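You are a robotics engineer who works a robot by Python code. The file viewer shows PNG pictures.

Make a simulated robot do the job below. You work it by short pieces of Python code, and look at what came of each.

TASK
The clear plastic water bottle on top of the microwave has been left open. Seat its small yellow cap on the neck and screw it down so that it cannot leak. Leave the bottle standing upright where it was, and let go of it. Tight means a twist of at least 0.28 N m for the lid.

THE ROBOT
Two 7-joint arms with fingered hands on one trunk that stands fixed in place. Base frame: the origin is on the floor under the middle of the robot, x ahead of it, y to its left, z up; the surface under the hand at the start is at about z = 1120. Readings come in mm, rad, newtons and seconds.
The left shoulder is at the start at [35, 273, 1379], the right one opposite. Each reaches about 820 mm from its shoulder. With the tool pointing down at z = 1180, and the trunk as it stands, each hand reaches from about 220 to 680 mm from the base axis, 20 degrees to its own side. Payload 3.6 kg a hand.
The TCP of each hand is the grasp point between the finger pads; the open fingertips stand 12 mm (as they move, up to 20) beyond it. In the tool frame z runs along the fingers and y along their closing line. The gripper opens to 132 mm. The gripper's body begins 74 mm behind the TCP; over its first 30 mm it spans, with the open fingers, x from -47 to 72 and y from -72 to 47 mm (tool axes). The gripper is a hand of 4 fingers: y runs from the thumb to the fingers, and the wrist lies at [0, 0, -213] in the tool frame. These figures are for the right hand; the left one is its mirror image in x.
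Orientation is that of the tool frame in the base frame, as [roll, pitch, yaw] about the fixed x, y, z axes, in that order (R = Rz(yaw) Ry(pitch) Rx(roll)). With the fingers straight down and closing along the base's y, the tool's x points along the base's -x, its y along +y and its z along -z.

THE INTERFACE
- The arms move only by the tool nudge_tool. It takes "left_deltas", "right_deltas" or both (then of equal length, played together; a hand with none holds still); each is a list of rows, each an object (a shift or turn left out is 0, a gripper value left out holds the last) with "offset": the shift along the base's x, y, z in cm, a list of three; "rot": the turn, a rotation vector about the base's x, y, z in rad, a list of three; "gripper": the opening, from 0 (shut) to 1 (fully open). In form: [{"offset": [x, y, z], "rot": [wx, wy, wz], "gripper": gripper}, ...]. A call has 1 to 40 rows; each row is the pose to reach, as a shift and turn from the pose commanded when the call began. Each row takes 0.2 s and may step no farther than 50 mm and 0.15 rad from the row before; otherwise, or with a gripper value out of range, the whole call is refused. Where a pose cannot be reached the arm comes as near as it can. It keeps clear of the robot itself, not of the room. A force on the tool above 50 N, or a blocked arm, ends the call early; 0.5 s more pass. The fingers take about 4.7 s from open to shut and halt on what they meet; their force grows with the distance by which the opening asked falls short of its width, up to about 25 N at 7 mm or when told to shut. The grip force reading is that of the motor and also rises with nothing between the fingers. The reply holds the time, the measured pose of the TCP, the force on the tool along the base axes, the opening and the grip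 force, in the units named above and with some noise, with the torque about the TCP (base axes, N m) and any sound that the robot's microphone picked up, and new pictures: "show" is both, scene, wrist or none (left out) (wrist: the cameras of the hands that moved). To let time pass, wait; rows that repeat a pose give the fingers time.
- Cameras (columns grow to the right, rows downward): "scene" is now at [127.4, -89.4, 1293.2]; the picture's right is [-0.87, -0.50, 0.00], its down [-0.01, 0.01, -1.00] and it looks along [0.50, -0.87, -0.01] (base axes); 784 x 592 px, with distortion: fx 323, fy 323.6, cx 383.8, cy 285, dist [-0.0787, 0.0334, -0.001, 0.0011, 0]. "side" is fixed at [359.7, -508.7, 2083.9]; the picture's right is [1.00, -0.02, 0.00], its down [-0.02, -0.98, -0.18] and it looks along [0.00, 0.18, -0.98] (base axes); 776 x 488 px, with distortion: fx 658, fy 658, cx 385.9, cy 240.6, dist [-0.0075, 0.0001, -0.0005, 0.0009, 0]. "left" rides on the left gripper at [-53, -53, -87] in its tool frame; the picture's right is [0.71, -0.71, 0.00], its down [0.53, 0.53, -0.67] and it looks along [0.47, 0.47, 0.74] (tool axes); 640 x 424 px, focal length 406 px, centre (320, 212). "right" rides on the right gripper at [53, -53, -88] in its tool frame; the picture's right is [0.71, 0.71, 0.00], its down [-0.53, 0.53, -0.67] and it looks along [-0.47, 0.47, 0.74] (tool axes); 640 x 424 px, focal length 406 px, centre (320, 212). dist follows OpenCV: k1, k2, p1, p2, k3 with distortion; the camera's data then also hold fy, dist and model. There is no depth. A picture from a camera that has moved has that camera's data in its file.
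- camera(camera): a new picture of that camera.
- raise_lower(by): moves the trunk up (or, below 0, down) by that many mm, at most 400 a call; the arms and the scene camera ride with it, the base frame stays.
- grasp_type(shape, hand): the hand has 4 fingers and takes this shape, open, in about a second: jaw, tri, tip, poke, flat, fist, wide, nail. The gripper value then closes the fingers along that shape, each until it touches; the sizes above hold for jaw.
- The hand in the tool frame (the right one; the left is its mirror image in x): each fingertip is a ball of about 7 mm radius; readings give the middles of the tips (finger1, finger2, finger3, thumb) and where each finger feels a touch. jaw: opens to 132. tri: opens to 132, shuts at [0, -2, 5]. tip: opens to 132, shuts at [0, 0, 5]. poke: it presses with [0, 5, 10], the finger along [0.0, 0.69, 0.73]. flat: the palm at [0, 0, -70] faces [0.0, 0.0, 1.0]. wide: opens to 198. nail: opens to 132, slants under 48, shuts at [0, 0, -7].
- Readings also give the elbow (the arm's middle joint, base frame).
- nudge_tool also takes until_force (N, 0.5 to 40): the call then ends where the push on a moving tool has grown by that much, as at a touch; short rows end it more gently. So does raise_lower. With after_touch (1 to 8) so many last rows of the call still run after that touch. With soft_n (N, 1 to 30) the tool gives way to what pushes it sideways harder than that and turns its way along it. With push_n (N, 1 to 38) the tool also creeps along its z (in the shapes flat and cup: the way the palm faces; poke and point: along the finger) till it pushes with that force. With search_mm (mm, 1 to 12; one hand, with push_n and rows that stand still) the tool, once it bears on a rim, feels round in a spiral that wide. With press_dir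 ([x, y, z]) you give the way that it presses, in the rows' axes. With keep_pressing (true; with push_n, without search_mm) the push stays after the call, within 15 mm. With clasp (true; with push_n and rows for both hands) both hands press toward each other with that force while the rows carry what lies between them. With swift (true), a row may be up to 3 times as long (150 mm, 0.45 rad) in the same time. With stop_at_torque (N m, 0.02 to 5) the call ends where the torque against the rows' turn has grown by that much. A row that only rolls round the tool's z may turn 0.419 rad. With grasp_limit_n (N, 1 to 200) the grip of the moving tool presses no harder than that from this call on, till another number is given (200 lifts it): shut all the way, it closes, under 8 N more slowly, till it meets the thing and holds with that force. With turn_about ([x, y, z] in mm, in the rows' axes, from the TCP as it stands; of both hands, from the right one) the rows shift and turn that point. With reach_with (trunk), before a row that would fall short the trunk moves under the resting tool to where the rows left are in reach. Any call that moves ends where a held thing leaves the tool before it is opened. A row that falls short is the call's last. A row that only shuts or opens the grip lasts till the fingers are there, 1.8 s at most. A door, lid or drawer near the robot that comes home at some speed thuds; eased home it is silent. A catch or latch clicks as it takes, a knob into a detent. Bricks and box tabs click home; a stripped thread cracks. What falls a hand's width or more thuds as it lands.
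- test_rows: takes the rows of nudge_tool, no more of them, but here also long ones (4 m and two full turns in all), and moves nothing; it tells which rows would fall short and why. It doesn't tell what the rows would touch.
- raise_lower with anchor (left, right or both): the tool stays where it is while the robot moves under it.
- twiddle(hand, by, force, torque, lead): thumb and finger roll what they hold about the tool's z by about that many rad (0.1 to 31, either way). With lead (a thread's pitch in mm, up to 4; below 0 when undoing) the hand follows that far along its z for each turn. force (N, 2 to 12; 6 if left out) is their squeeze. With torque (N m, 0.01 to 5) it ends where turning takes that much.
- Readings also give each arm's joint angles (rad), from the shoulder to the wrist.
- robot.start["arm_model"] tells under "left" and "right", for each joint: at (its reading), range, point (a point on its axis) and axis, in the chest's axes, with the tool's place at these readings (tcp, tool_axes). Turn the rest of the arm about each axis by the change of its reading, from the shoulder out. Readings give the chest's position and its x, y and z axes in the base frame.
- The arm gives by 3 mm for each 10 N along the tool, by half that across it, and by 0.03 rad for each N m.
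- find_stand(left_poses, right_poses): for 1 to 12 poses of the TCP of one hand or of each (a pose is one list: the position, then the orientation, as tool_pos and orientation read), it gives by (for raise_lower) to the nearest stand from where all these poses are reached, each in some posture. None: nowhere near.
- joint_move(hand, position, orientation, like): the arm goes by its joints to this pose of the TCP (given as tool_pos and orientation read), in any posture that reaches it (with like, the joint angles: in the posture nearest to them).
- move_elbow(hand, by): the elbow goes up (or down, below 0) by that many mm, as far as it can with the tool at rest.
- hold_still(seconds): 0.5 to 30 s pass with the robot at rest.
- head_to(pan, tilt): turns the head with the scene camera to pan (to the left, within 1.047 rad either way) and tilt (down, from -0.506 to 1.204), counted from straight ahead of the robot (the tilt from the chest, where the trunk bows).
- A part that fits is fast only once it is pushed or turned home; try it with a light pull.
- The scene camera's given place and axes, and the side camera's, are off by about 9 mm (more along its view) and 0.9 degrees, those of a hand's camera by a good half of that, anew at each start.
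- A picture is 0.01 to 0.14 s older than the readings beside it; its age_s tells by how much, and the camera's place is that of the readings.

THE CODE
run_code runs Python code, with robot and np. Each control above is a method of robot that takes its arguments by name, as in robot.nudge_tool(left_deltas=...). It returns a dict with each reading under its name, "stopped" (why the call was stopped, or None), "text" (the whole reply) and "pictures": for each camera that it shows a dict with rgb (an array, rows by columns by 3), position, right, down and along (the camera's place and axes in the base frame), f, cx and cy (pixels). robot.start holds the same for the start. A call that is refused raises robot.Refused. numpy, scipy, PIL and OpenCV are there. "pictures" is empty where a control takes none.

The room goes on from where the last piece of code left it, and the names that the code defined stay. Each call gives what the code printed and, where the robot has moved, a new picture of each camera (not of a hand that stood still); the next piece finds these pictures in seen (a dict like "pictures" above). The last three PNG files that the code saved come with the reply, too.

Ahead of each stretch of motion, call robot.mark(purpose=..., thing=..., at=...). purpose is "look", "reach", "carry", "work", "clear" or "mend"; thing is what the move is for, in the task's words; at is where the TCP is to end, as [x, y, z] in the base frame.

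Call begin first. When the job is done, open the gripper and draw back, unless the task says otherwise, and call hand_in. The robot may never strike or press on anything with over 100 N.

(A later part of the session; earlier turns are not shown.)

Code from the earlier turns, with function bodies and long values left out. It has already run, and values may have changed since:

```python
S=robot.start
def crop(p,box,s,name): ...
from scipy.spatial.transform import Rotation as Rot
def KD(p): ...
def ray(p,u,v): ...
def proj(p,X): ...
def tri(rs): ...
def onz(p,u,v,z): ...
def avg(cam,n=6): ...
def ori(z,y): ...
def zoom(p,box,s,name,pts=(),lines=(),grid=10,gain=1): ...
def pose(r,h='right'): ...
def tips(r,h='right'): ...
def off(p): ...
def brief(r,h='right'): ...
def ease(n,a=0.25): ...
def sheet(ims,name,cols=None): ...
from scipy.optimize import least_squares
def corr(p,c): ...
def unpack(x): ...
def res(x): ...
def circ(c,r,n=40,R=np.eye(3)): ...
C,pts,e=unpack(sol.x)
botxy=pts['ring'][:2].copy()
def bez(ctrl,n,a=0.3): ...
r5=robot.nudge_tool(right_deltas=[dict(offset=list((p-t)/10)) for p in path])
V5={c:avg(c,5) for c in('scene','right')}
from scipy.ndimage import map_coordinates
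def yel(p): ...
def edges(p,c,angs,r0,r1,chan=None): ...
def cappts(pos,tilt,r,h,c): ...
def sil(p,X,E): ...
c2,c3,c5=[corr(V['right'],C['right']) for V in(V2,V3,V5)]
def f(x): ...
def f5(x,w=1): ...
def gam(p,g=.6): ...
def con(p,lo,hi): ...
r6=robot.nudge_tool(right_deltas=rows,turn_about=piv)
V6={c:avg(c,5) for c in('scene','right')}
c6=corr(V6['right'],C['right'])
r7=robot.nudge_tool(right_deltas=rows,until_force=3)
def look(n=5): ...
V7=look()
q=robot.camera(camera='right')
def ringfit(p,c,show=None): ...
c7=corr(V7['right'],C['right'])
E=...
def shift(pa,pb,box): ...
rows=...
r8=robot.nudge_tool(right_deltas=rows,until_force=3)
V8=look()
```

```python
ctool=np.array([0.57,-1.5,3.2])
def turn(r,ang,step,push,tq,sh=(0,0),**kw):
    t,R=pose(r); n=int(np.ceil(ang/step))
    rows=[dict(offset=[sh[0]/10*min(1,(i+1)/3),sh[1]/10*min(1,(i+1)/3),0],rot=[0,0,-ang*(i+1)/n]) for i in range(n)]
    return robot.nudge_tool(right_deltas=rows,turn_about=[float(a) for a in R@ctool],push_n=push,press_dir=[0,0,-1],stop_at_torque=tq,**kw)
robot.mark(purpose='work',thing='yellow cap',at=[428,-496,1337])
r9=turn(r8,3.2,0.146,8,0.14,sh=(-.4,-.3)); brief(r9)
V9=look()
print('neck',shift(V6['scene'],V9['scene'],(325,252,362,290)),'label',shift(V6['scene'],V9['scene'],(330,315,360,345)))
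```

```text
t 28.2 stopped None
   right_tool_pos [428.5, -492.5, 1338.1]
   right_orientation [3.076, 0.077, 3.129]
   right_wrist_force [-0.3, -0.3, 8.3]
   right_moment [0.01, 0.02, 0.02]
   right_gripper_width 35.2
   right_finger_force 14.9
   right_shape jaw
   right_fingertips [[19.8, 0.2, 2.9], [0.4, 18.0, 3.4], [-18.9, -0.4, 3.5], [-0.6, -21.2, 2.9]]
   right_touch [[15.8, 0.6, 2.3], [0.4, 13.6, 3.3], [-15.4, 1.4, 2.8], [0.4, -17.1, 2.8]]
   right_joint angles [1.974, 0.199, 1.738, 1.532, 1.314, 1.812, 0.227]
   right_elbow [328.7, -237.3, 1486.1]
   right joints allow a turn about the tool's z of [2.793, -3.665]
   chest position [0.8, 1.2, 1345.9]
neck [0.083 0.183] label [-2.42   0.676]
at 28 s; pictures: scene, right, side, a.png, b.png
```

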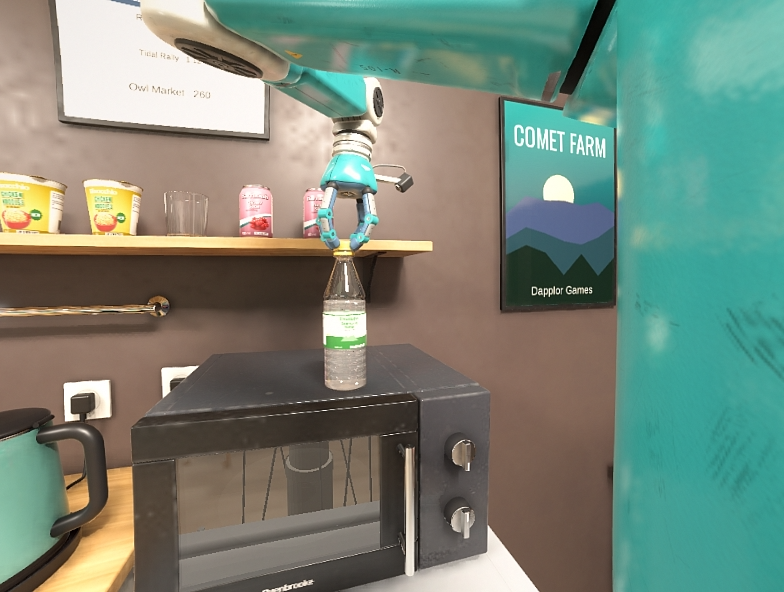

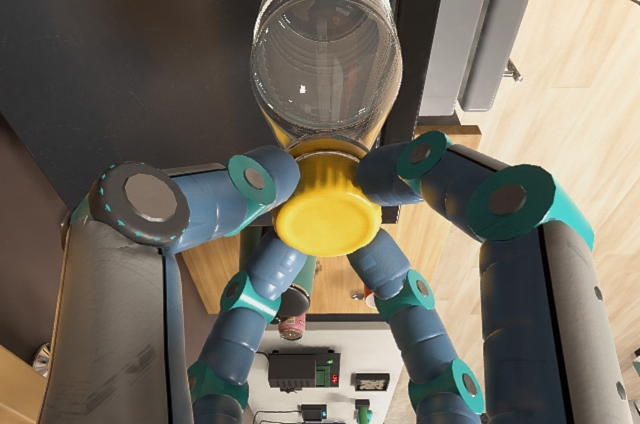

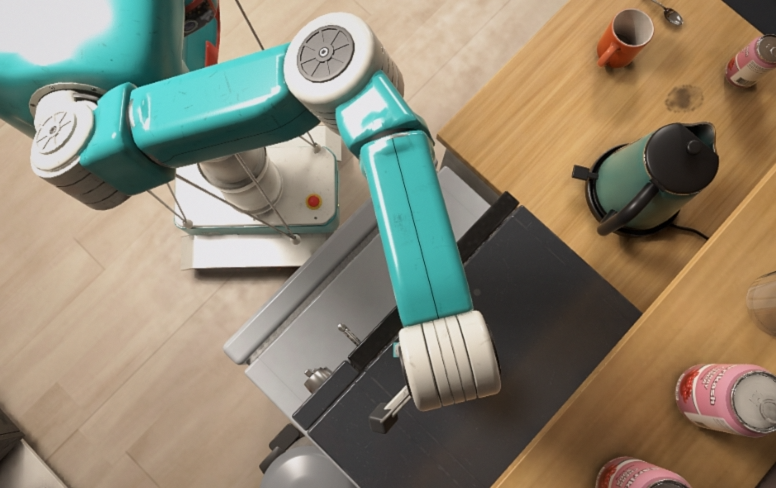

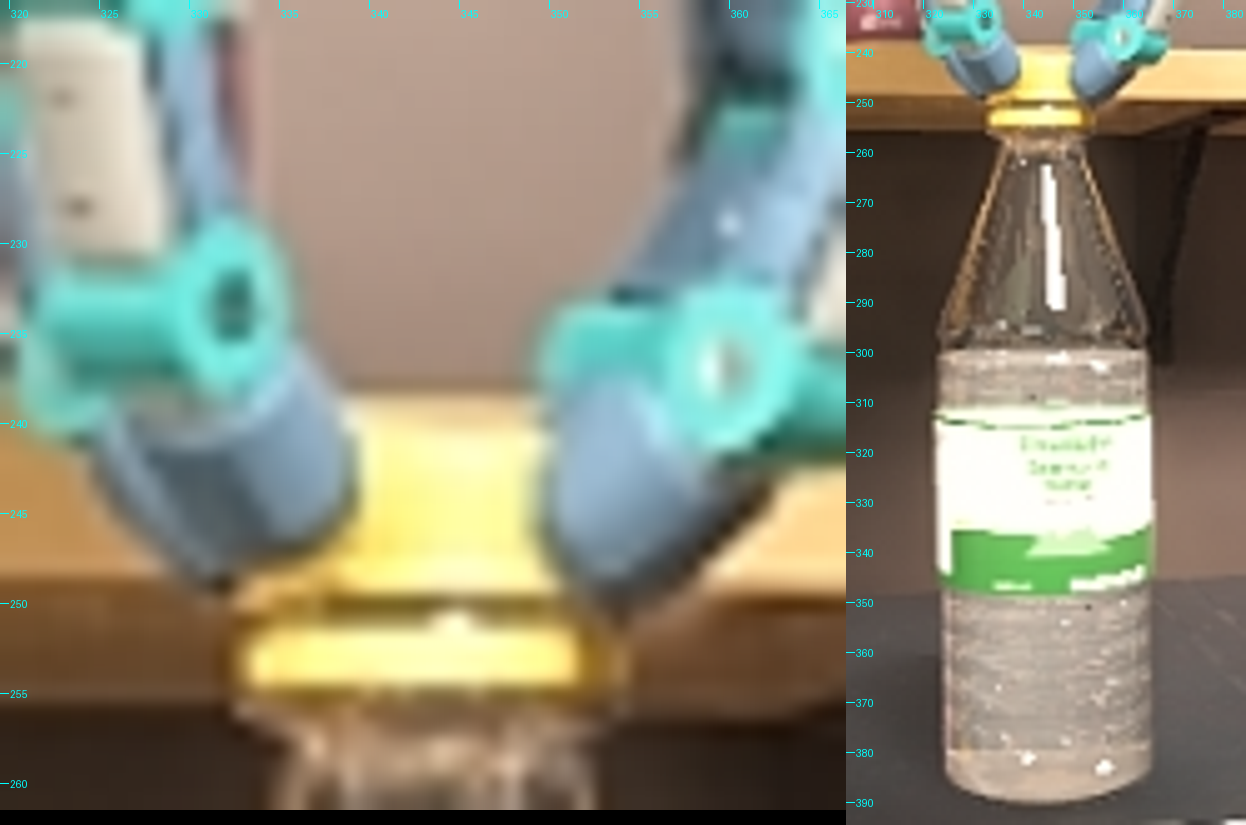

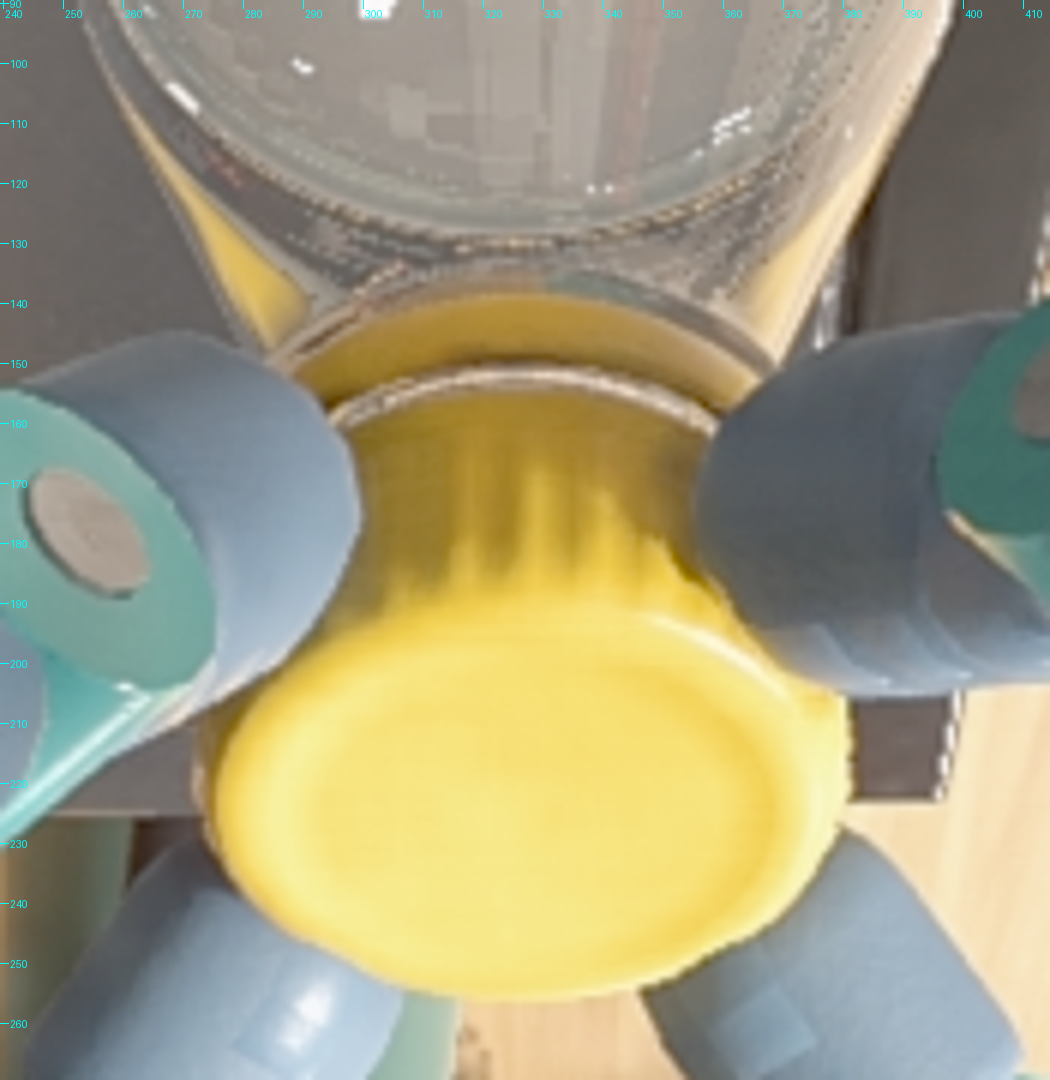

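```python
r10=turn(r9,2.4,0.12,8,0.10,grasp_limit_n=25); brief(r10)
V10=look()
print('neck',shift(V6['scene'],V10['scene'],(325,252,362,290)),'label',shift(V9['scene'],V10['scene'],(330,315,360,345)))
```

```text
t 33.9 stopped None
   right_tool_pos [428.6, -494.2, 1336.4]
   right_orientation [3.073, 0.074, 0.73]
   right_wrist_force [0.1, 0.8, 8.6]
   right_moment [0.12, 0.01, 0.08]
   right_gripper_width 35.8
   right_finger_force 24.8
   right_shape jaw
   right_fingertips [[19.8, -0.5, 1.8], [-0.7, 18.0, 1.9], [-17.6, 0.1, 2.0], [0.2, -20.1, 3.4]]
   right_touch [[16.3, -0.4, 3.4], [-0.7, 15.1, 1.5], [-14.0, -0.2, 2.2], [-0.2, -17.3, 2.9]]
   right_joint angles [1.801, 0.108, 1.504, 1.538, 1.384, 1.883, 2.621]
   right_elbow [342.8, -224.1, 1431.2]
   right joints allow a turn about the tool's z of [0.349, -3.84]
   chest position [0.8, 1.4, 1345.9]
neck [-0.249  0.336] label [3.062 0.725]
at 34 s; pictures: scene, right, side, a.png, b.png
```

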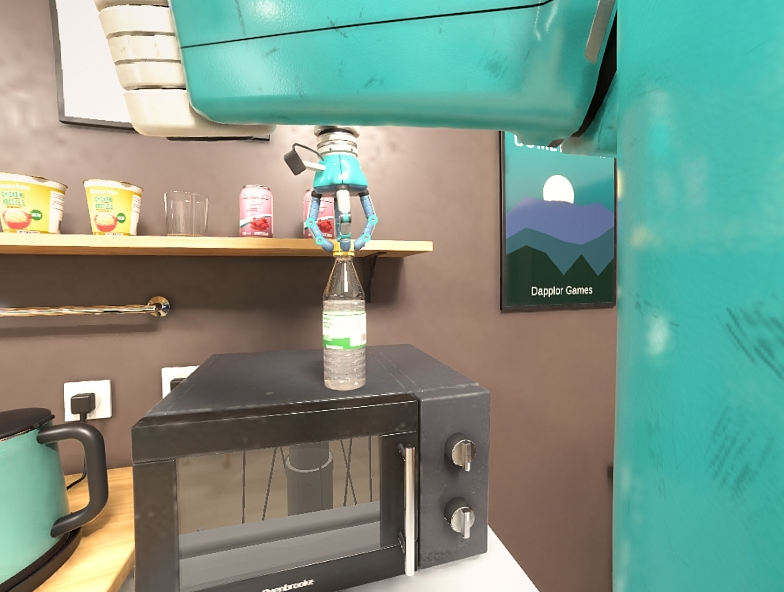

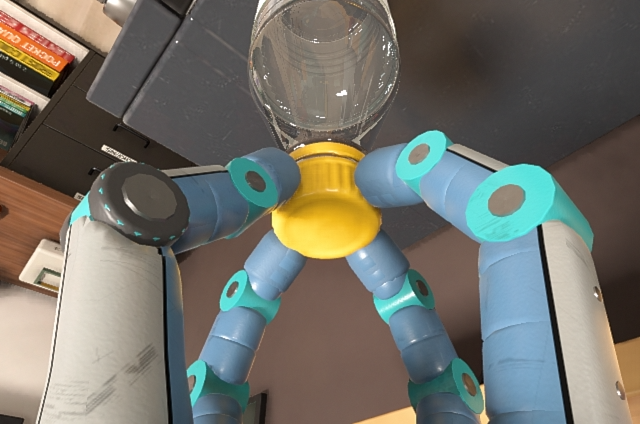

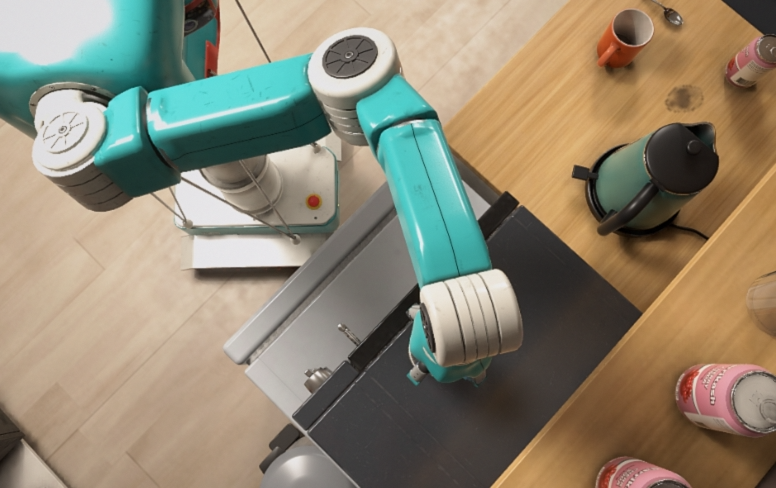

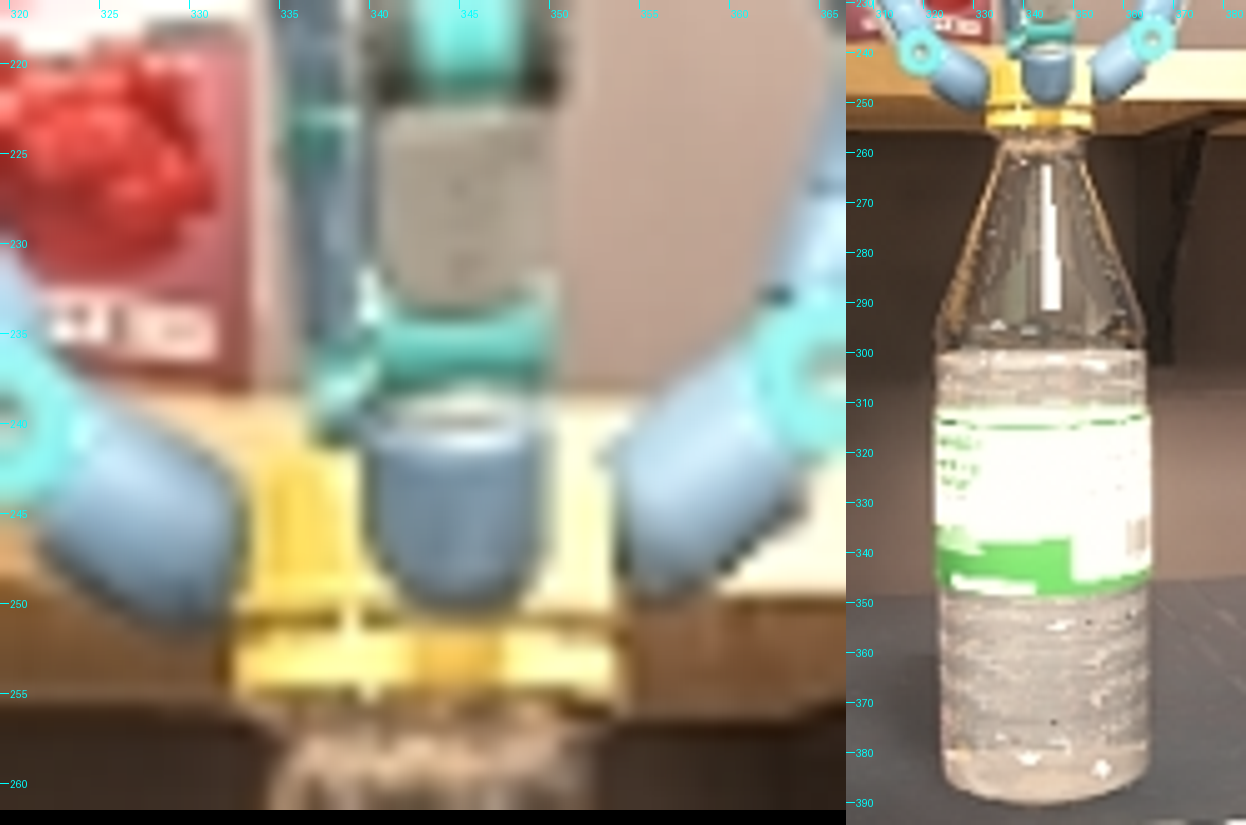

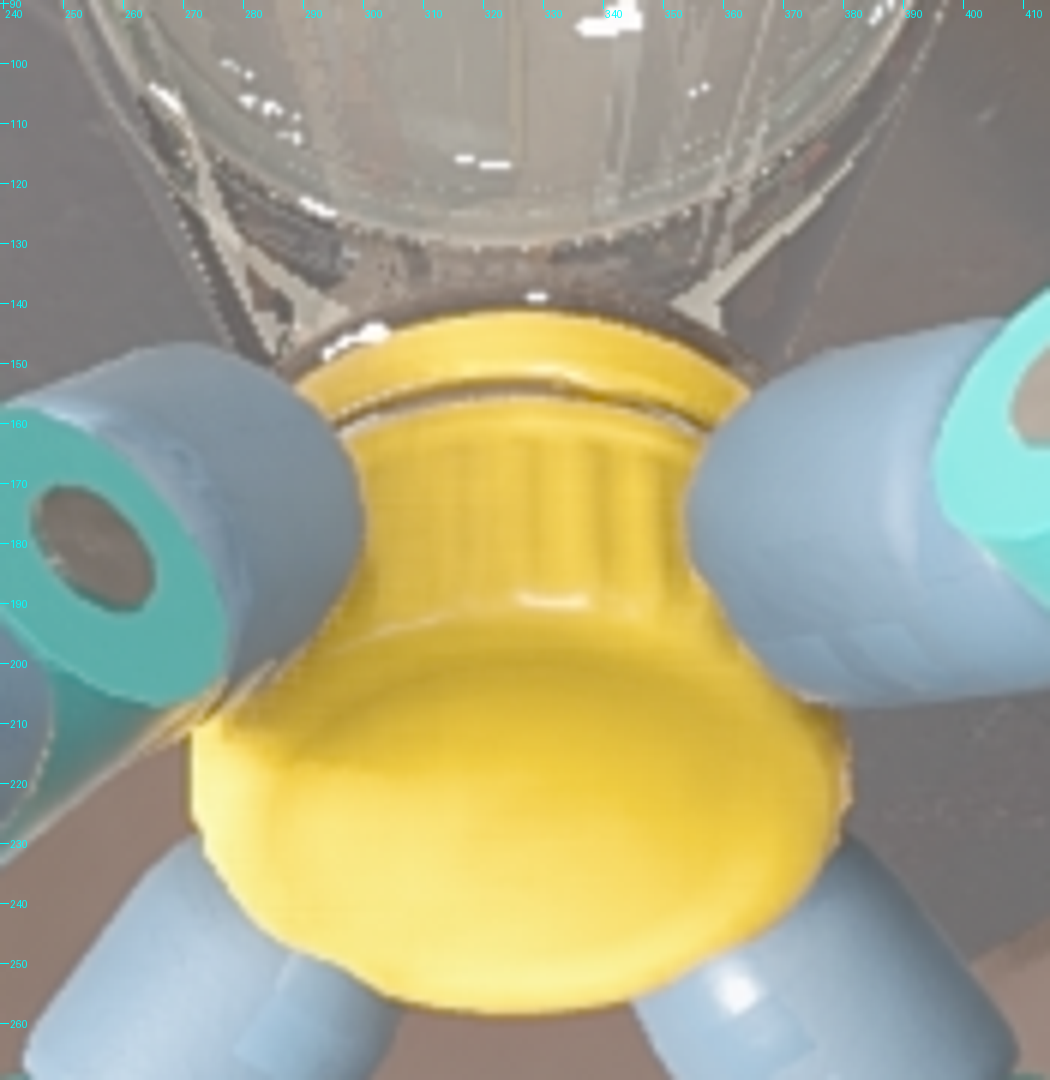

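```python
tR,RR=pose(r10); tL,RL=pose(r10,'left')
def Rleft(az):
    a=np.radians(az); z=np.array([np.cos(a),np.sin(a),0]); up=np.array([0,0,1.]); s=np.cross(up,z)
    for sg in(1,-1):
        x=(-up+sg*s)/2**.5; y=(-up-sg*s)/2**.5
        if np.cross(x,y)@z>0: return np.stack([x,y,z],1)
for M,az,lift in [((390,-330),-70,40),((370,-320),-70,40),((380,-300),-70,40),((380,-300),-80,40),((370,-280),-75,40),((400,-280),-70,40),((400,-250),-75,40),((380,-300),-75,90)]:
    G=np.array([*M,1122.5+lift+80]); Rl=Rleft(az); rv=list(Rot.from_matrix(Rl@RL.T).as_rotvec())
    dR=list(np.r_[np.array(M)-botxy,lift]/10)
    Rr=[dict(offset=[0,0,2]),dict(offset=dR,rot=[0,0,2.2]),dict(offset=dR,rot=[0,0,2.2]),dict(offset=dR,rot=[0,0,0.6])]
    Lr=[dict(offset=[0,0,0]),dict(offset=list((G-Rl[:,2]*75-tL)/10),rot=rv),dict(offset=list((G+Rl[:,2]*5-tL)/10),rot=rv),dict(offset=list((G+Rl[:,2]*5-tL)/10),rot=rv)]
    q=robot.test_rows(left_deltas=Lr,right_deltas=Rr); print(M,az,lift,np.linalg.norm(rv),'\n  ',[l for l in q['text'].split('\n') if 'fingertips' not in l])
```

```text
(390, -330) -70 40 1.61674791172514 
   ['left hand would fall short: row 2, 3 (row 2: the arm would meet the other arm; short by 225.0 mm and 1.134 rad; another posture of the arm reaches the last pose; with reach_with the robot looks for a place from which the rows are in reach)', "right hand would fall short: row 2 (row 2: the arm would meet the robot's body; short by 130.0 mm and 1.658 rad; another posture of the arm reaches the last pose; with reach_with the robot looks for a place from which the rows are in reach)"]
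(370, -320) -70 40 1.61674791172514 
   ['left hand would fall short: row 2, 3, 4 (row 2: the arm would meet the other arm; short by 226.0 mm and 1.169 rad; another posture of the arm reaches the last pose; with reach_with the robot looks for a place from which the rows are in reach)', "right hand would fall short: row 2 (row 2: the arm would meet the robot's body; short by 145.0 mm and 1.693 rad; another posture of the arm reaches the last pose; with reach_with the robot looks for a place from which the rows are in reach)"]
(380, -300) -70 40 1.61674791172514 
   ['left hand would fall short: row 2, 3, 4 (row 2: the arm would meet the other arm; short by 190.0 mm and 1.047 rad; another posture of the arm reaches the last pose; with reach_with the robot looks for a place from which the rows are in reach)', "right hand would fall short: row 2 (row 2: the arm would meet the robot's body; short by 163.0 mm and 1.745 rad; another posture of the arm reaches the last pose; with reach_with the robot looks for a place from which the rows are in reach)"]
(380, -300) -80 40 1.6602639612526728 
   ['left hand would fall short: row 2 (row 2: the arm would meet the other arm; short by 194.0 mm and 1.1 rad; another posture of the arm reaches the last pose; with reach_with the robot looks for a place from which the rows are in reach)', "right hand would fall short: row 2 (row 2: the arm would meet the robot's body; short by 163.0 mm and 1.745 rad; another posture of the arm reaches the last pose; with reach_with the robot looks for a place from which the rows are in reach)"]
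(370, -280) -75 40 1.6368354505168228 
   ['left hand would fall short: row 2 (row 2: the arm would meet the other arm; short by 173.0 mm and 1.012 rad; another posture of the arm reaches the last pose; with reach_with the robot looks for a place from which the rows are in reach)', "right hand would fall short: row 2 (row 2: the arm would meet the robot's body; short by 183.0 mm and 1.798 rad; another posture of the arm reaches the last pose; with reach_with the robot looks for a place from which the rows are in reach)"]
(400, -280) -70 40 1.61674791172514 
   ['left hand would fall short: row 2 (row 2: the arm would meet the other arm; short by 161.0 mm and 0.908 rad; another posture of the arm reaches the last pose; with reach_with the robot looks for a place from which the rows are in reach)', "right hand would fall short: row 2 (row 2: the arm would meet the robot's body; short by 185.0 mm and 1.868 rad; another posture of the arm reaches the last pose; with reach_with the robot looks for a place from which the rows are in reach)"]
(400, -250) -75 40 1.6368354505168228 
   ['left hand would fall short: row 2 (row 2: the arm would meet the other arm; short by 113.0 mm and 0.733 rad; another posture of the arm reaches the last pose; with reach_with the robot looks for a place from which the rows are in reach)', "right hand would fall short: row 2 (row 2: the arm would meet the robot's body; short by 220.0 mm and 1.937 rad; another posture of the arm reaches the last pose; with reach_with the robot looks for a place from which the rows are in reach)"]
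(380, -300) -75 90 1.6368354505168228 
   ['left hand would fall short: row 2 (row 2: the arm would meet the other arm; short by 184.0 mm and 1.152 rad; the last pose is in reach with the trunk moved by 50.0 mm; with reach_with the robot looks for a place from which the rows are in reach)', "right hand would fall short: row 2 (row 2: the arm would meet the robot's body; short by 169.0 mm and 1.728 rad; another posture of the arm reaches the last pose; with reach_with the robot looks for a place from which the rows are in reach)"]
at 34 s; pictures: scene, side
```

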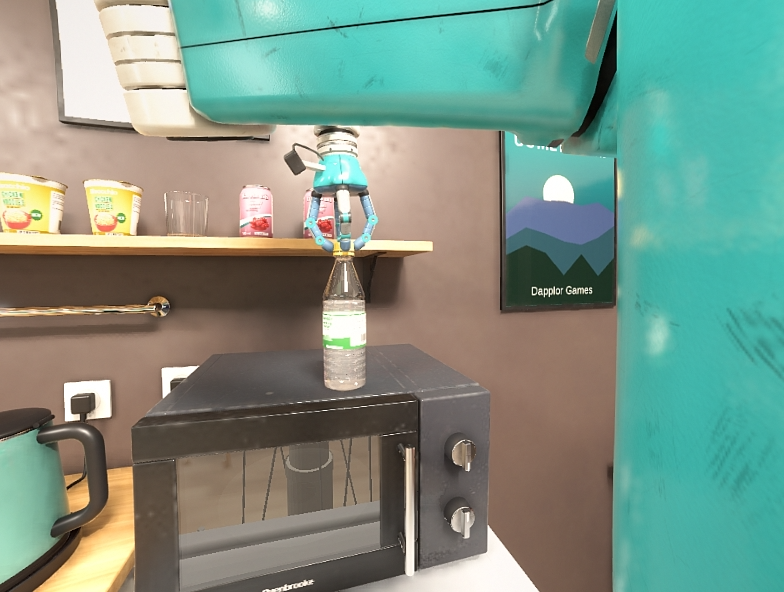

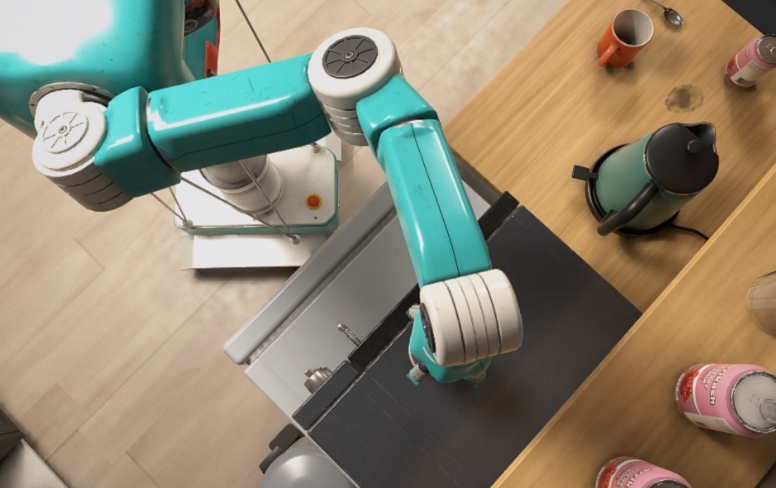

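```python
def tst(**k):
    q=robot.test_rows(**k); return [l[:230] for l in q['text'].split('\n') if 'fingertips' not in l]
for M in [(380,-300),(400,-280),(350,-330)]:
  for lift,pre in [(40,0),(40,1.1),(40,2.2),(90,0),(90,1.0),(130,0)]:
    for un in (1.6,2.2,0.0):
        dR=list(np.r_[np.array(M)-botxy,lift]/10)
        Rr=[dict(offset=[0,0,lift/10],rot=[0,0,min(pre,un)]),dict(offset=dR,rot=[0,0,un])]
        print(M,lift,pre,un,tst(right_deltas=Rr))
```

```text
["right hand would fall short: row 2 (row 2: the arm would meet the robot's body; short by 180.0 mm and 0.908 rad; another posture of the arm reaches the last pose; with reach_with the robot looks for a place from which the rows are"]
(400, -280) 40 1.1 0.0 ["right hand would fall short: row 2 (row 2: the arm would meet the robot's body; short by 183.0 mm and 0.0 rad; another posture of the arm reaches the last pose; with reach_with the robot looks for a place from which the rows are i"]
(400, -280) 40 2.2 1.6 ["right hand would fall short: row 2 (row 2: the arm would meet the robot's body; short by 175.0 mm and 0.0 rad; another posture of the arm reaches the last pose; with reach_with the robot looks for a place from which the rows are i"]
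(400, -280) 40 2.2 2.2 ["right hand would fall short: row 2 (row 2: the arm would meet the robot's body; short by 184.0 mm and 0.0 rad; another posture of the arm reaches the last pose; with reach_with the robot looks for a place from which the rows are i"]
(400, -280) 40 2.2 0.0 ["right hand would fall short: row 2 (row 2: the arm would meet the robot's body; short by 183.0 mm and 0.0 rad; another posture of the arm reaches the last pose; with reach_with the robot looks for a place from which the rows are i"]
(400, -280) 90 0 1.6 ["right hand would fall short: row 2 (row 2: the arm would meet the robot's body; short by 178.0 mm and 1.309 rad; another posture of the arm reaches the last pose; with reach_with the robot looks for a place from which the rows are"]
(400, -280) 90 0 2.2 ["right hand would fall short: row 2 (row 2: the arm would meet the robot's body; short by 180.0 mm and 1.815 rad; another posture of the arm reaches the last pose; with reach_with the robot looks for a place from which the rows are"]
(400, -280) 90 0 0.0 ["right hand would fall short: row 2 (row 2: the arm would meet the robot's body; short by 174.0 mm and 0.0 rad; another posture of the arm reaches the last pose; with reach_with the robot looks for a place from which the rows are i"]
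(400, -280) 90 1.0 1.6 ["right hand would fall short: row 2 (row 2: the arm would meet the robot's body; short by 182.0 mm and 0.489 rad; another posture of the arm reaches the last pose; with reach_with the robot looks for a place from which the rows are"]
(400, -280) 90 1.0 2.2 ["right hand would fall short: row 2 (row 2: the arm would meet the robot's body; short by 173.0 mm and 0.96 rad; another posture of the arm reaches the last pose; with reach_with the robot looks for a place from which the rows are "]
(400, -280) 90 1.0 0.0 ["right hand would fall short: row 2 (row 2: the arm would meet the robot's body; short by 174.0 mm and 0.0 rad; another posture of the arm reaches the last pose; with reach_with the robot looks for a place from which the rows are i"]
(400, -280) 130 0 1.6 ["right hand would fall short: row 2 (row 2: the arm would meet the robot's body; short by 177.0 mm and 1.309 rad; another posture of the arm reaches the last pose; with reach_with the robot looks for a place from which the rows are"]
(400, -280) 130 0 2.2 ["right hand would fall short: row 2 (row 2: the arm would meet the robot's body; short by 174.0 mm and 1.745 rad; another posture of the arm reaches the last pose; with reach_with the robot looks for a place from which the rows are"]
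(400, -280) 130 0 0.0 ["right hand would fall short: row 2 (row 2: the arm would meet the robot's body; short by 176.0 mm and 0.0 rad; another posture of the arm reaches the last pose; with reach_with the robot looks for a place from which the rows are i"]
(350, -330) 40 0 1.6 ["right hand would fall short: row 2 (row 2: the arm would meet the robot's body; short by 140.0 mm and 1.222 rad; another posture of the arm reaches the last pose; with reach_with the robot looks for a place from which the rows are"]
(350, -330) 40 0 2.2 ["right hand would fall short: row 2 (row 2: the arm would meet the robot's body; short by 141.0 mm and 1.676 rad; another posture of the arm reaches the last pose; with reach_with the robot looks for a place from which the rows are"]
(350, -330) 40 0 0.0 ["right hand would fall short: row 2 (row 2: the arm would meet the robot's body; short by 148.0 mm and 0.0 rad; another posture of the arm reaches the last pose; with reach_with the robot looks for a place from which the rows are i"]
(350, -330) 40 1.1 1.6 ["right hand would fall short: row 2 (row 2: the arm would meet the robot's body; short by 159.0 mm and 0.419 rad; another posture of the arm reaches the last pose; with reach_with the robot looks for a place from which the rows are"]
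(350, -330) 40 1.1 2.2 ["right hand would fall short: row 2 (row 2: the arm would meet the robot's body; short by 160.0 mm and 0.942 rad; another posture of the arm reaches the last pose; with reach_with the robot looks for a place from which the rows are"]
(350, -330) 40 1.1 0.0 ["right hand would fall short: row 2 (row 2: the arm would meet the robot's body; short by 148.0 mm and 0.0 rad; another posture of the arm reaches the last pose; with reach_with the robot looks for a place from which the rows are i"]
(350, -330) 40 2.2 1.6 ["right hand would fall short: row 2 (row 2: the arm would meet the robot's body; short by 137.0 mm and 0.0 rad; another posture of the arm reaches the last pose; with reach_with the robot looks for a place from which the rows are i"]
(350, -330) 40 2.2 2.2 ["right hand would fall short: row 2 (row 2: the arm would meet the robot's body; short by 137.0 mm and 0.0 rad; another posture of the arm reaches the last pose; with reach_with the robot looks for a place from which the rows are i"]
(350, -330) 40 2.2 0.0 ["right hand would fall short: row 2 (row 2: the arm would meet the robot's body; short by 148.0 mm and 0.0 rad; another posture of the arm reaches the last pose; with reach_with the robot looks for a place from which the rows are i"]
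(350, -330) 90 0 1.6 ["right hand would fall short: row 2 (row 2: the arm would meet the robot's body; short by 146.0 mm and 1.274 rad; another posture of the arm reaches the last pose; with reach_with the robot looks for a place from which the rows are"]
(350, -330) 90 0 2.2 ["right hand would fall short: row 2 (row 2: the arm would meet the robot's body; short by 142.0 mm and 1.693 rad; another posture of the arm reaches the last pose; with reach_with the robot looks for a place from which the rows are"]
(350, -330) 90 0 0.0 ["right hand would fall short: row 2 (row 2: the arm would meet the robot's body; short by 148.0 mm and 0.0 rad; another posture of the arm reaches the last pose; with reach_with the robot looks for a place from which the rows are i"]
(350, -330) 90 1.0 1.6 ["right hand would fall short: row 2 (row 2: the arm would meet the robot's body; short by 160.0 mm and 0.524 rad; another posture of the arm reaches the last pose; with reach_with the robot looks for a place from which the rows are"]
(350, -330) 90 1.0 2.2 ['every row is in reach']
(350, -330) 90 1.0 0.0 ["right hand would fall short: row 2 (row 2: the arm would meet the robot's body; short by 148.0 mm and 0.0 rad; another posture of the arm reaches the last pose; with reach_with the robot looks for a place from which the rows are i"]
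(350, -330) 130 0 1.6 ["right hand would fall short: row 2 (row 2: the arm would meet the robot's body; short by 143.0 mm and 1.257 rad; another posture of the arm reaches the last pose; with reach_with the robot looks for a place from which the rows are"]
(350, -330) 130 0 2.2 ["right hand would fall short: row 2 (row 2: the arm would meet the robot's body; short by 143.0 mm and 1.71 rad; another posture of the arm reaches the last pose; with reach_with the robot looks for a place from which the rows are "]
(350, -330) 130 0 0.0 ["right hand would fall short: row 2 (row 2: the arm would meet the robot's body; short by 150.0 mm and 0.0 rad; another posture of the arm reaches the last pose; with reach_with the robot looks for a place from which the rows are i"]
at 34 s; pictures: scene, side
```

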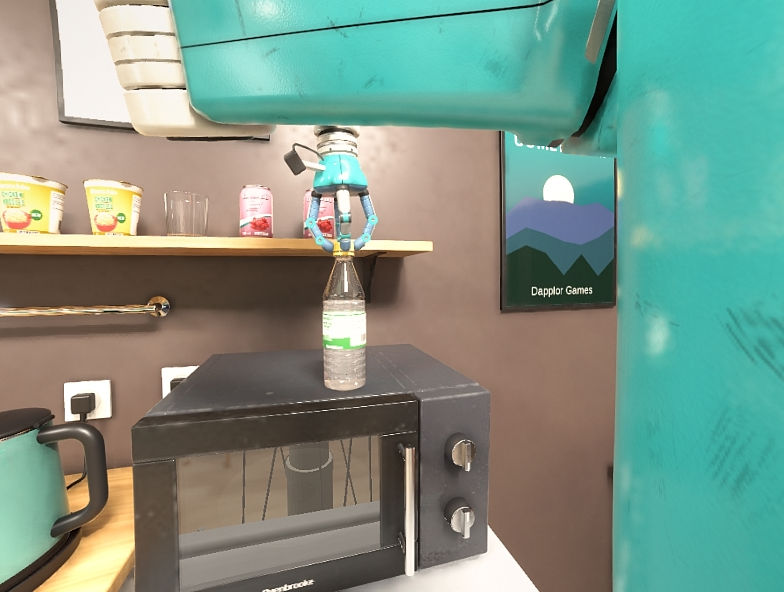

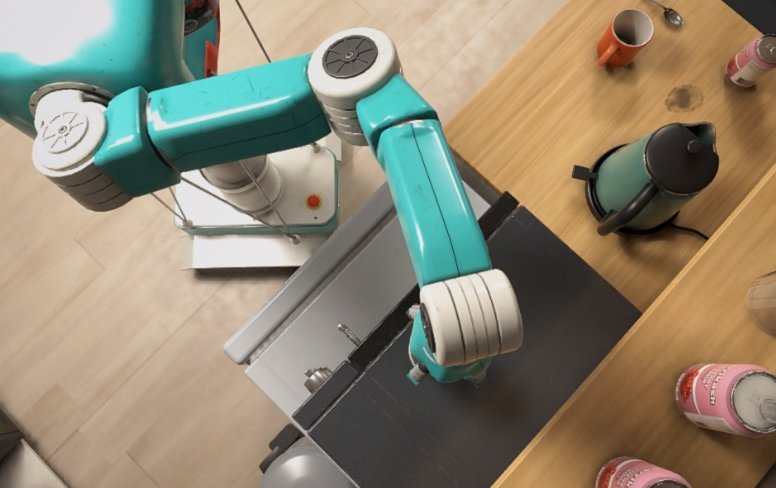

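```python
AM=S['arm_model']; chest=np.array([3.0,0.5,1342.5])
def fk(h,q):
    m=AM[h]; R=np.eye(3); p=np.zeros(3); P=[]
    for i in range(7):
        pt=np.array(m['point'][i]); P.append(R@pt+p+chest)
        Ri=Rot.from_rotvec(np.array(m['axis'][i])*(q[i]-m['at'][i])).as_matrix()
        p=p+R@(pt-Ri@pt); R=R@Ri
    return R@np.array(m['tcp'])+p+chest,R@np.array(m['tool_axes']).T,np.array(P)
qR=np.array(r10['right_joint angles']); qL=np.array(r10['left_joint angles'])
print(fk('right',qR)[0],tR,Rot.from_matrix(fk('right',qR)[1]@RR.T).as_rotvec())
def ik(h,t,R,q3,q0):
    idx=[0,1,3,4,5,6]
    def f(x):
        q=np.insert(x,2,q3); a,B,_=fk(h,q); return np.r_[a-t,200*Rot.from_matrix(B@R.T).as_rotvec()]
    s=least_squares(f,np.array(q0)[idx]); return np.insert(s.x,2,q3),np.linalg.norm(s.fun)
Rz=lambda a:Rot.from_rotvec([0,0,a]).as_matrix()
for M,lift,un in [(botxy,0,0),(botxy,30,1.6),((380,-300),30,1.6),((380,-300),30,2.4),((380,-300),90,2.4),((350,-330),30,2.4),((350,-330),90,2.4),((380,-330),30,2.4),((320,-340),30,2.4),((450,-260),30,2.4)]:
    print(M,lift,un); q=qR.copy(); q[6]-=un
    for q3 in(1.5,1.9,2.2,2.4,2.55):
        q,er=ik('right',np.r_[M,tR[2]+lift],Rz(un)@RR,q3,q); print('   ',q,round(er,1),fk('right',q)[2][3].round())
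```

```text
[ 429.276 -494.649 1335.589] [ 428.6 -494.2 1336.4] [-0.    -0.005 -0.001]
[ 428.979 -496.069] 0 0
    [1.798 0.114 1.5   1.53  1.383 1.888 2.62 ] 0.0 [ 345. -226. 1428.]
    [2.093 0.155 1.9   1.527 1.088 1.572 2.731] 0.0 [ 315. -212. 1509.]
    [2.302 0.27  2.2   1.52  0.818 1.353 2.888] 0.0 [ 281. -228. 1568.]
    [2.428 0.391 2.4   1.514 0.59  1.228 3.041] 0.0 [ 253. -252. 1602.]
    [2.512 0.503 2.55  1.51  0.386 1.156 3.187] 0.0 [ 231. -279. 1622.]
[ 428.979 -496.069] 30 1.6
    [1.866 0.187 1.5   1.516 1.433 1.96  1.002] 0.0 [ 340. -241. 1456.]
    [2.171 0.23  1.9   1.513 1.124 1.625 1.105] 0.0 [ 302. -228. 1537.]
    [2.388 0.351 2.2   1.506 0.845 1.392 1.26 ] 0.0 [ 260. -246. 1594.]
    [2.52  0.476 2.4   1.5   0.611 1.258 1.415] 0.0 [ 228. -273. 1625.]
    [2.608 0.592 2.55  1.495 0.403 1.181 1.564] 0.0 [ 202. -301. 1641.]
(380, -300) 30 1.6
    [ 2.048 -0.406  1.5    1.971  1.266  2.023  1.127] 0.0 [ 266.  -66. 1433.]
    [ 2.359 -0.372  1.9    1.969  1.152  1.762  1.231] 0.0 [ 227.  -54. 1497.]
    [ 2.583 -0.27   2.2    1.961  1.033  1.553  1.34 ] 0.0 [ 193.  -63. 1550.]
    [ 2.721 -0.155  2.4    1.955  0.919  1.4    1.444] 0.0 [ 168.  -81. 1589.]
    [ 2.815 -0.037  2.55   1.95   0.801  1.279  1.552] 0.0 [ 147. -105. 1619.]
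(380, -300) 30 2.4
    [ 2.03  -0.358  1.5    1.945  1.273  2.091  0.308] 0.0 [ 276.  -78. 1436.]
    [ 2.342 -0.323  1.9    1.943  1.156  1.82   0.417] 0.0 [ 236.  -66. 1503.]
    [ 2.566 -0.217  2.2    1.935  1.033  1.604  0.53 ] 0.0 [ 201.  -76. 1558.]
    [ 2.704 -0.098  2.4    1.929  0.917  1.447  0.637] 0.0 [ 175.  -96. 1597.]
    [2.797 0.021 2.55  1.924 0.798 1.324 0.746] 0.0 [ 154. -121. 1627.]
(380, -300) 90 2.4
    [ 2.151 -0.265  1.5    1.789  1.19   2.147  0.355] 0.0 [ 271.  -91. 1479.]
    [ 2.447 -0.23   1.9    1.787  1.052  1.883  0.496] 0.0 [ 223.  -81. 1541.]
    [ 2.658 -0.125  2.2    1.78   0.913  1.682  0.634] 0.0 [ 183.  -94. 1590.]
    [ 2.787 -0.01   2.4    1.774  0.786  1.544  0.755] 0.0 [ 154. -116. 1623.]
    [2.873 0.102 2.55  1.769 0.666 1.442 0.871] 0.0 [ 132. -141. 1647.]
(350, -330) 30 2.4
    [ 2.047 -0.299  1.5    2.031  1.185  2.047  0.15 ] 0.0 [ 282.  -91. 1449.]
    [ 2.376 -0.261  1.9    2.028  1.078  1.759  0.293] 0.0 [ 236.  -78. 1521.]
    [ 2.615 -0.143  2.2    2.021  0.952  1.53   0.436] 0.0 [ 193.  -91. 1580.]
    [ 2.765 -0.01   2.4    2.014  0.823  1.365  0.572] 0.0 [ 160. -117. 1620.]
    [2.869 0.126 2.55  2.008 0.686 1.238 0.712] 0.0 [ 134. -148. 1650.]
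(350, -330) 90 2.4
    [ 2.174 -0.215  1.5    1.873  1.092  2.097  0.207] 0.0 [ 272. -102. 1493.]
    [ 2.489 -0.176  1.9    1.871  0.965  1.823  0.384] 0.0 [ 217.  -92. 1558.]
    [ 2.716 -0.061  2.2    1.864  0.823  1.615  0.553] 0.0 [ 170. -108. 1609.]
    [2.855 0.067 2.4   1.857 0.687 1.475 0.702] 0.0 [ 135. -134. 1643.]
    [2.95  0.193 2.55  1.852 0.552 1.375 0.844] 0.0 [ 109. -165. 1665.]
(380, -330) 30 2.4
    [ 2.01  -0.276  1.5    1.926  1.266  2.07   0.241] 0.0 [ 290.  -99. 1443.]
    [ 2.326 -0.238  1.9    1.924  1.132  1.781  0.361] 0.0 [ 248.  -87. 1514.]
    [ 2.554 -0.125  2.2    1.916  0.992  1.553  0.489] 0.0 [ 210.  -99. 1572.]
    [2.695 0.001 2.4   1.91  0.858 1.392 0.611] 0.0 [ 181. -123. 1612.]
    [2.791 0.127 2.55  1.905 0.722 1.27  0.736] 0.0 [ 158. -151. 1641.]
(320, -340) 30 2.4
    [ 2.082 -0.285  1.5    2.12   1.103  2.007  0.042] 0.0 [ 279.  -91. 1460.]
    [ 2.427 -0.244  1.9    2.117  1.011  1.715  0.213] 0.0 [ 226.  -79. 1534.]
    [ 2.679 -0.119  2.2    2.109  0.889  1.481  0.38 ] 0.0 [ 177.  -95. 1594.]
    [2.84  0.026 2.4   2.102 0.754 1.312 0.54 ] 0.0 [ 139. -123. 1635.]
    [2.953 0.176 2.55  2.095 0.604 1.184 0.708] 0.0 [ 108. -160. 1664.]
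(450, -260) 30 2.4
    [ 1.984 -0.357  1.5    1.676  1.477  2.126  0.622] 0.0 [ 282.  -82. 1425.]
    [ 2.259 -0.326  1.9    1.674  1.301  1.874  0.673] 0.0 [ 251.  -71. 1484.]
    [ 2.452 -0.235  2.2    1.667  1.15   1.677  0.746] 0.0 [ 226.  -78. 1533.]
    [ 2.568 -0.137  2.4    1.662  1.024  1.537  0.82 ] 0.0 [ 209.  -93. 1568.]
    [ 2.645 -0.041  2.55   1.658  0.91   1.429  0.895] 0.0 [ 195. -112. 1594.]
at 34 s; pictures: none, as the robot has not moved
```

```python
import itertools,time
capc=tR+RR@ctool; G0=np.r_[capc[:2],1122.5+78]
def meet(G,phi,un,az,roll):
    a=np.radians(az); d=np.array([np.cos(a),np.sin(a),0])
    Rt=Rot.from_rotvec(np.cross([0,0,1],d)*np.radians(phi)).as_matrix()
    Rb=Rt@Rz(un); tr=G+Rb@(tR-G0); Rl=Rt@Rleft(az)@Rz(roll)
    return tr,Rb,Rt,Rl
print(Rleft(-80)@Rz(np.pi/2)@[-1,-1,0],Rleft(-80)@Rz(-np.pi/2)@[-1,-1,0])
rvec=lambda R:[float(a) for a in Rot.from_matrix(R).as_rotvec()]
def plan(G,phi,un,az,roll):
    G=np.array(G,float); tr,Rb,Rt,Rl=meet(G,phi,un,az,roll); tr2,Rb2,_,_=meet(G,phi,un-1.3,az,roll)
    Rr=[dict(offset=[0,0,2.5],rot=[0,0,.4]),dict(offset=list((tr-tR)/10),rot=rvec(Rb))]; Rr+=[Rr[-1]]*2+[dict(offset=list((tr2-tR)/10),rot=rvec(Rb2))]
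    pre=dict(offset=list((G-Rl[:,2]*75-tL)/10),rot=rvec(Rl@RL.T)); at=dict(offset=list((G+Rl[:,2]*5-tL)/10),rot=rvec(Rl@RL.T))
    return dict(right_deltas=Rr,left_deltas=[dict(offset=[0,0,0])]*2+[pre,at,at])
import re
def short(L): return [re.sub(r'; (another|with reach|the last).*','',l).replace('hand would fall short','').replace('the arm would ','') for l in L]
t_=time.time()
for G in [(390,-320,1270),(360,-320,1270),(390,-290,1270)]:
  for phi in (15,25):
    for un in (1.7,2.6):
        print(G,phi,un,short(tst(**plan(G,phi,un,-80,0))))
print(time.time()-t_)
```

```text
[-1.393 -0.246  0.   ] [1.393 0.246 0.   ]
(390, -320, 1270) 15 1.7 ['left : row 3 (row 3: meet the other arm; short by 185.0 mm and 0.925 rad', "right : row 2, 3 (row 2: meet the robot's body; short by 101.0 mm and 0.89 rad"]
(390, -320, 1270) 15 2.6 ['left : row 3 (row 3: meet the other arm; short by 182.0 mm and 0.908 rad', "right : row 2, 3 (row 2: meet the robot's body; short by 100.0 mm and 1.466 rad"]
(390, -320, 1270) 25 1.7 ['left : row 3 (row 3: meet the other arm; short by 74.0 mm and 0.332 rad', "right : row 2, 3 (row 2: meet the robot's body; short by 65.0 mm and 0.698 rad"]
(390, -320, 1270) 25 2.6 ['left : row 3 (row 3: meet the other arm; short by 68.0 mm and 0.297 rad', "right : row 2, 3 (row 2: meet the robot's body; short by 60.0 mm and 1.065 rad"]
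(360, -320, 1270) 15 1.7 ['left : row 3 (row 3: meet the other arm; short by 187.0 mm and 0.942 rad', "right : row 2, 3 (row 2: meet the robot's body; short by 110.0 mm and 0.925 rad"]
(360, -320, 1270) 15 2.6 ['left : row 3 (row 3: meet the other arm; short by 184.0 mm and 0.925 rad', "right : row 2, 3 (row 2: meet the robot's body; short by 109.0 mm and 1.518 rad"]
(360, -320, 1270) 25 1.7 ['left : row 3 (row 3: meet the other arm; short by 165.0 mm and 0.733 rad', "right : row 2, 3 (row 2: meet the robot's body; short by 77.0 mm and 0.785 rad"]
(360, -320, 1270) 25 2.6 ['left : row 3 (row 3: meet the other arm; short by 93.0 mm and 0.419 rad', "right : row 2, 3 (row 2: meet the robot's body; short by 75.0 mm and 1.204 rad"]
(390, -290, 1270) 15 1.7 ['left : row 3 (row 3: meet the other arm; short by 154.0 mm and 0.838 rad', "right : row 2, 3 (row 2: meet the robot's body; short by 138.0 mm and 1.03 rad"]
(390, -290, 1270) 15 2.6 ['left : row 3 (row 3: meet the other arm; short by 156.0 mm and 0.855 rad', "right : row 2, 3 (row 2: meet the robot's body; short by 131.0 mm and 1.623 rad"]
(390, -290, 1270) 25 1.7 ['left : row 3 (row 3: meet the other arm; short by 142.0 mm and 0.698 rad', "right : row 2, 3 (row 2: meet the robot's body; short by 108.0 mm and 0.96 rad"]
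(390, -290, 1270) 25 2.6 ['left : row 3 (row 3: meet the other arm; short by 140.0 mm and 0.681 rad', "right : row 2, 3 (row 2: meet the robot's body; short by 102.0 mm and 1.449 rad"]
29.065962553024292
at 34 s; pictures: scene, side
```

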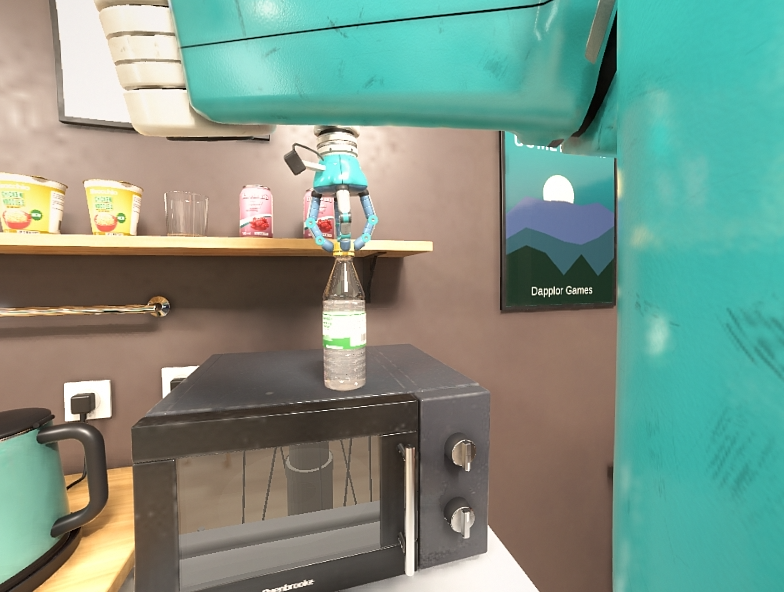

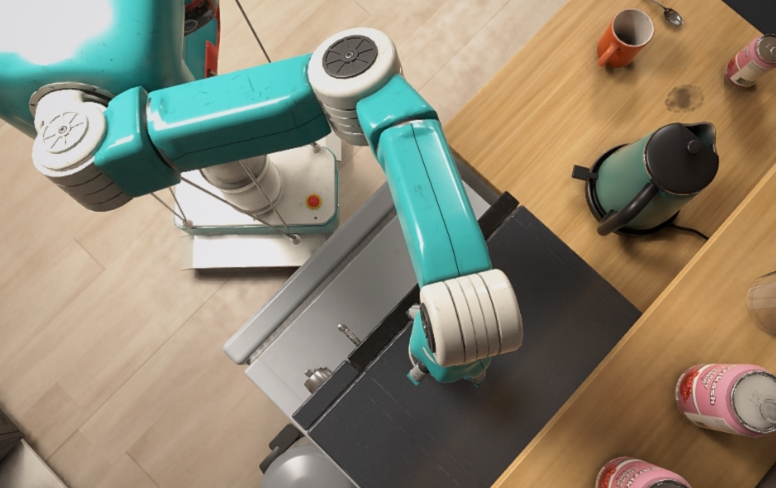

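```python
def rpath(M,lift,un,n=30,hi=None,early=1.0):
    hi=lift if hi is None else hi
    g=np.r_[np.array(M)-capc[:2],lift]
    path,s=bez([[0,0,0],[0,0,hi*.8],np.r_[g[:2]*.35,hi],g],n,.2)
    return [dict(offset=list(p/10),rot=[0,0,un*min(1,k*early)]) for p,k in zip(path,s)]
for M in [(380,-300),(370,-270)]:
  for lift in (40,90):
    for un in (1.7,2.6,3.2):
        rows=rpath(M,lift,un); rows+=[dict(offset=rows[-1]['offset'],rot=[0,0,un-.15*k]) for k in range(1,11)]
        print(M,lift,un,short(tst(right_deltas=rows)))
```

```text
(380, -300) 40 1.7 ["right : row 10, 11, 12, 13, 14, 15, 16, 17, 18, 19, 20, 21, 22, 23, 24, 25, 26, 27, 28, 29, 30, 31, 32, 33, 34, 35, 36, 37, 38, 39, 40 (row 10: meet the robot's body; short by 4.0 mm and 0.035 ra"]
(380, -300) 40 2.6 ["right : row 10, 11, 12, 13, 14, 15, 16, 17, 18, 19, 20, 21, 22, 23, 24, 25, 26, 27, 28, 29, 30, 31, 32, 33, 34, 35, 36, 37, 38, 39, 40 (row 10: meet the robot's body; short by 4.0 mm and 0.052 ra"]
(380, -300) 40 3.2 ["right : row 10, 11, 12, 13, 14, 15, 16, 17, 18, 19, 20, 21, 22, 23, 24, 25, 26, 27, 28, 29, 30, 31, 32, 33, 34, 35, 36, 37, 38, 39, 40 (row 10: meet the robot's body; short by 4.0 mm and 0.052 ra"]
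(380, -300) 90 1.7 ["right : row 12, 13, 14, 15, 16, 17, 18, 19, 20, 21, 22, 23, 24, 25, 26, 27, 28, 29, 30, 31, 32, 33, 34, 35, 36, 37, 38, 39, 40 (row 12: meet the robot's body; short by 10.0 mm and 0.07 rad; anoth"]
(380, -300) 90 2.6 ["right : row 12, 13, 14, 15, 16, 17, 18, 19, 20, 21, 22, 23, 24, 25, 26, 27, 28, 29, 30, 31, 32, 33, 34, 35, 36, 37, 38, 39, 40 (row 12: meet the robot's body; short by 9.0 mm and 0.087 rad; anoth"]
(380, -300) 90 3.2 ["right : row 12, 13, 14, 15, 16, 17, 18, 19, 20, 21, 22, 23, 24, 25, 26, 27, 28, 29, 30, 31, 32, 33, 34, 35, 36, 37, 38, 39, 40 (row 12: meet the robot's body; short by 5.0 mm and 0.07 rad; anothe"]
(370, -270) 40 1.7 ["right : row 9, 10, 11, 12, 13, 14, 15, 16, 17, 18, 19, 20, 21, 22, 23, 24, 25, 26, 27, 28, 29, 30, 31, 32, 33, 34, 35, 36, 37, 38, 39, 40 (row 9: meet the robot's body; short by 4.0 mm and 0.035 "]
(370, -270) 40 2.6 ["right : row 9, 10, 11, 12, 13, 14, 15, 16, 17, 18, 19, 20, 21, 22, 23, 24, 25, 26, 27, 28, 29, 30, 31, 32, 33, 34, 35, 36, 37, 38, 39, 40 (row 9: meet the robot's body; short by 4.0 mm and 0.035 "]
(370, -270) 40 3.2 ["right : row 9, 10, 11, 12, 13, 14, 15, 16, 17, 18, 19, 20, 21, 22, 23, 24, 25, 26, 27, 28, 29, 30, 31, 32, 33, 34, 35, 36, 37, 38, 39, 40 (row 9: meet the robot's body; short by 4.0 mm and 0.052 "]
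(370, -270) 90 1.7 ["right : row 10, 11, 12, 13, 14, 15, 16, 17, 18, 19, 20, 21, 22, 23, 24, 25, 26, 27, 28, 29, 30, 31, 32, 33, 34, 35, 36, 37, 38, 39, 40 (row 10: meet the robot's body; short by 6.0 mm and 0.035 ra"]
(370, -270) 90 2.6 ["right : row 11, 12, 13, 14, 15, 16, 17, 18, 19, 20, 21, 22, 23, 24, 25, 26, 27, 28, 29, 30, 31, 32, 33, 34, 35, 36, 37, 38, 39, 40 (row 11: meet the robot's body; short by 10.0 mm and 0.087 rad; "]
(370, -270) 90 3.2 ["right : row 10, 11, 12, 13, 14, 15, 16, 17, 18, 19, 20, 21, 22, 23, 24, 25, 26, 27, 28, 29, 30, 31, 32, 33, 34, 35, 36, 37, 38, 39, 40 (row 10: meet the robot's body; short by 6.0 mm and 0.07 rad"]
at 34 s; pictures: scene, side
```

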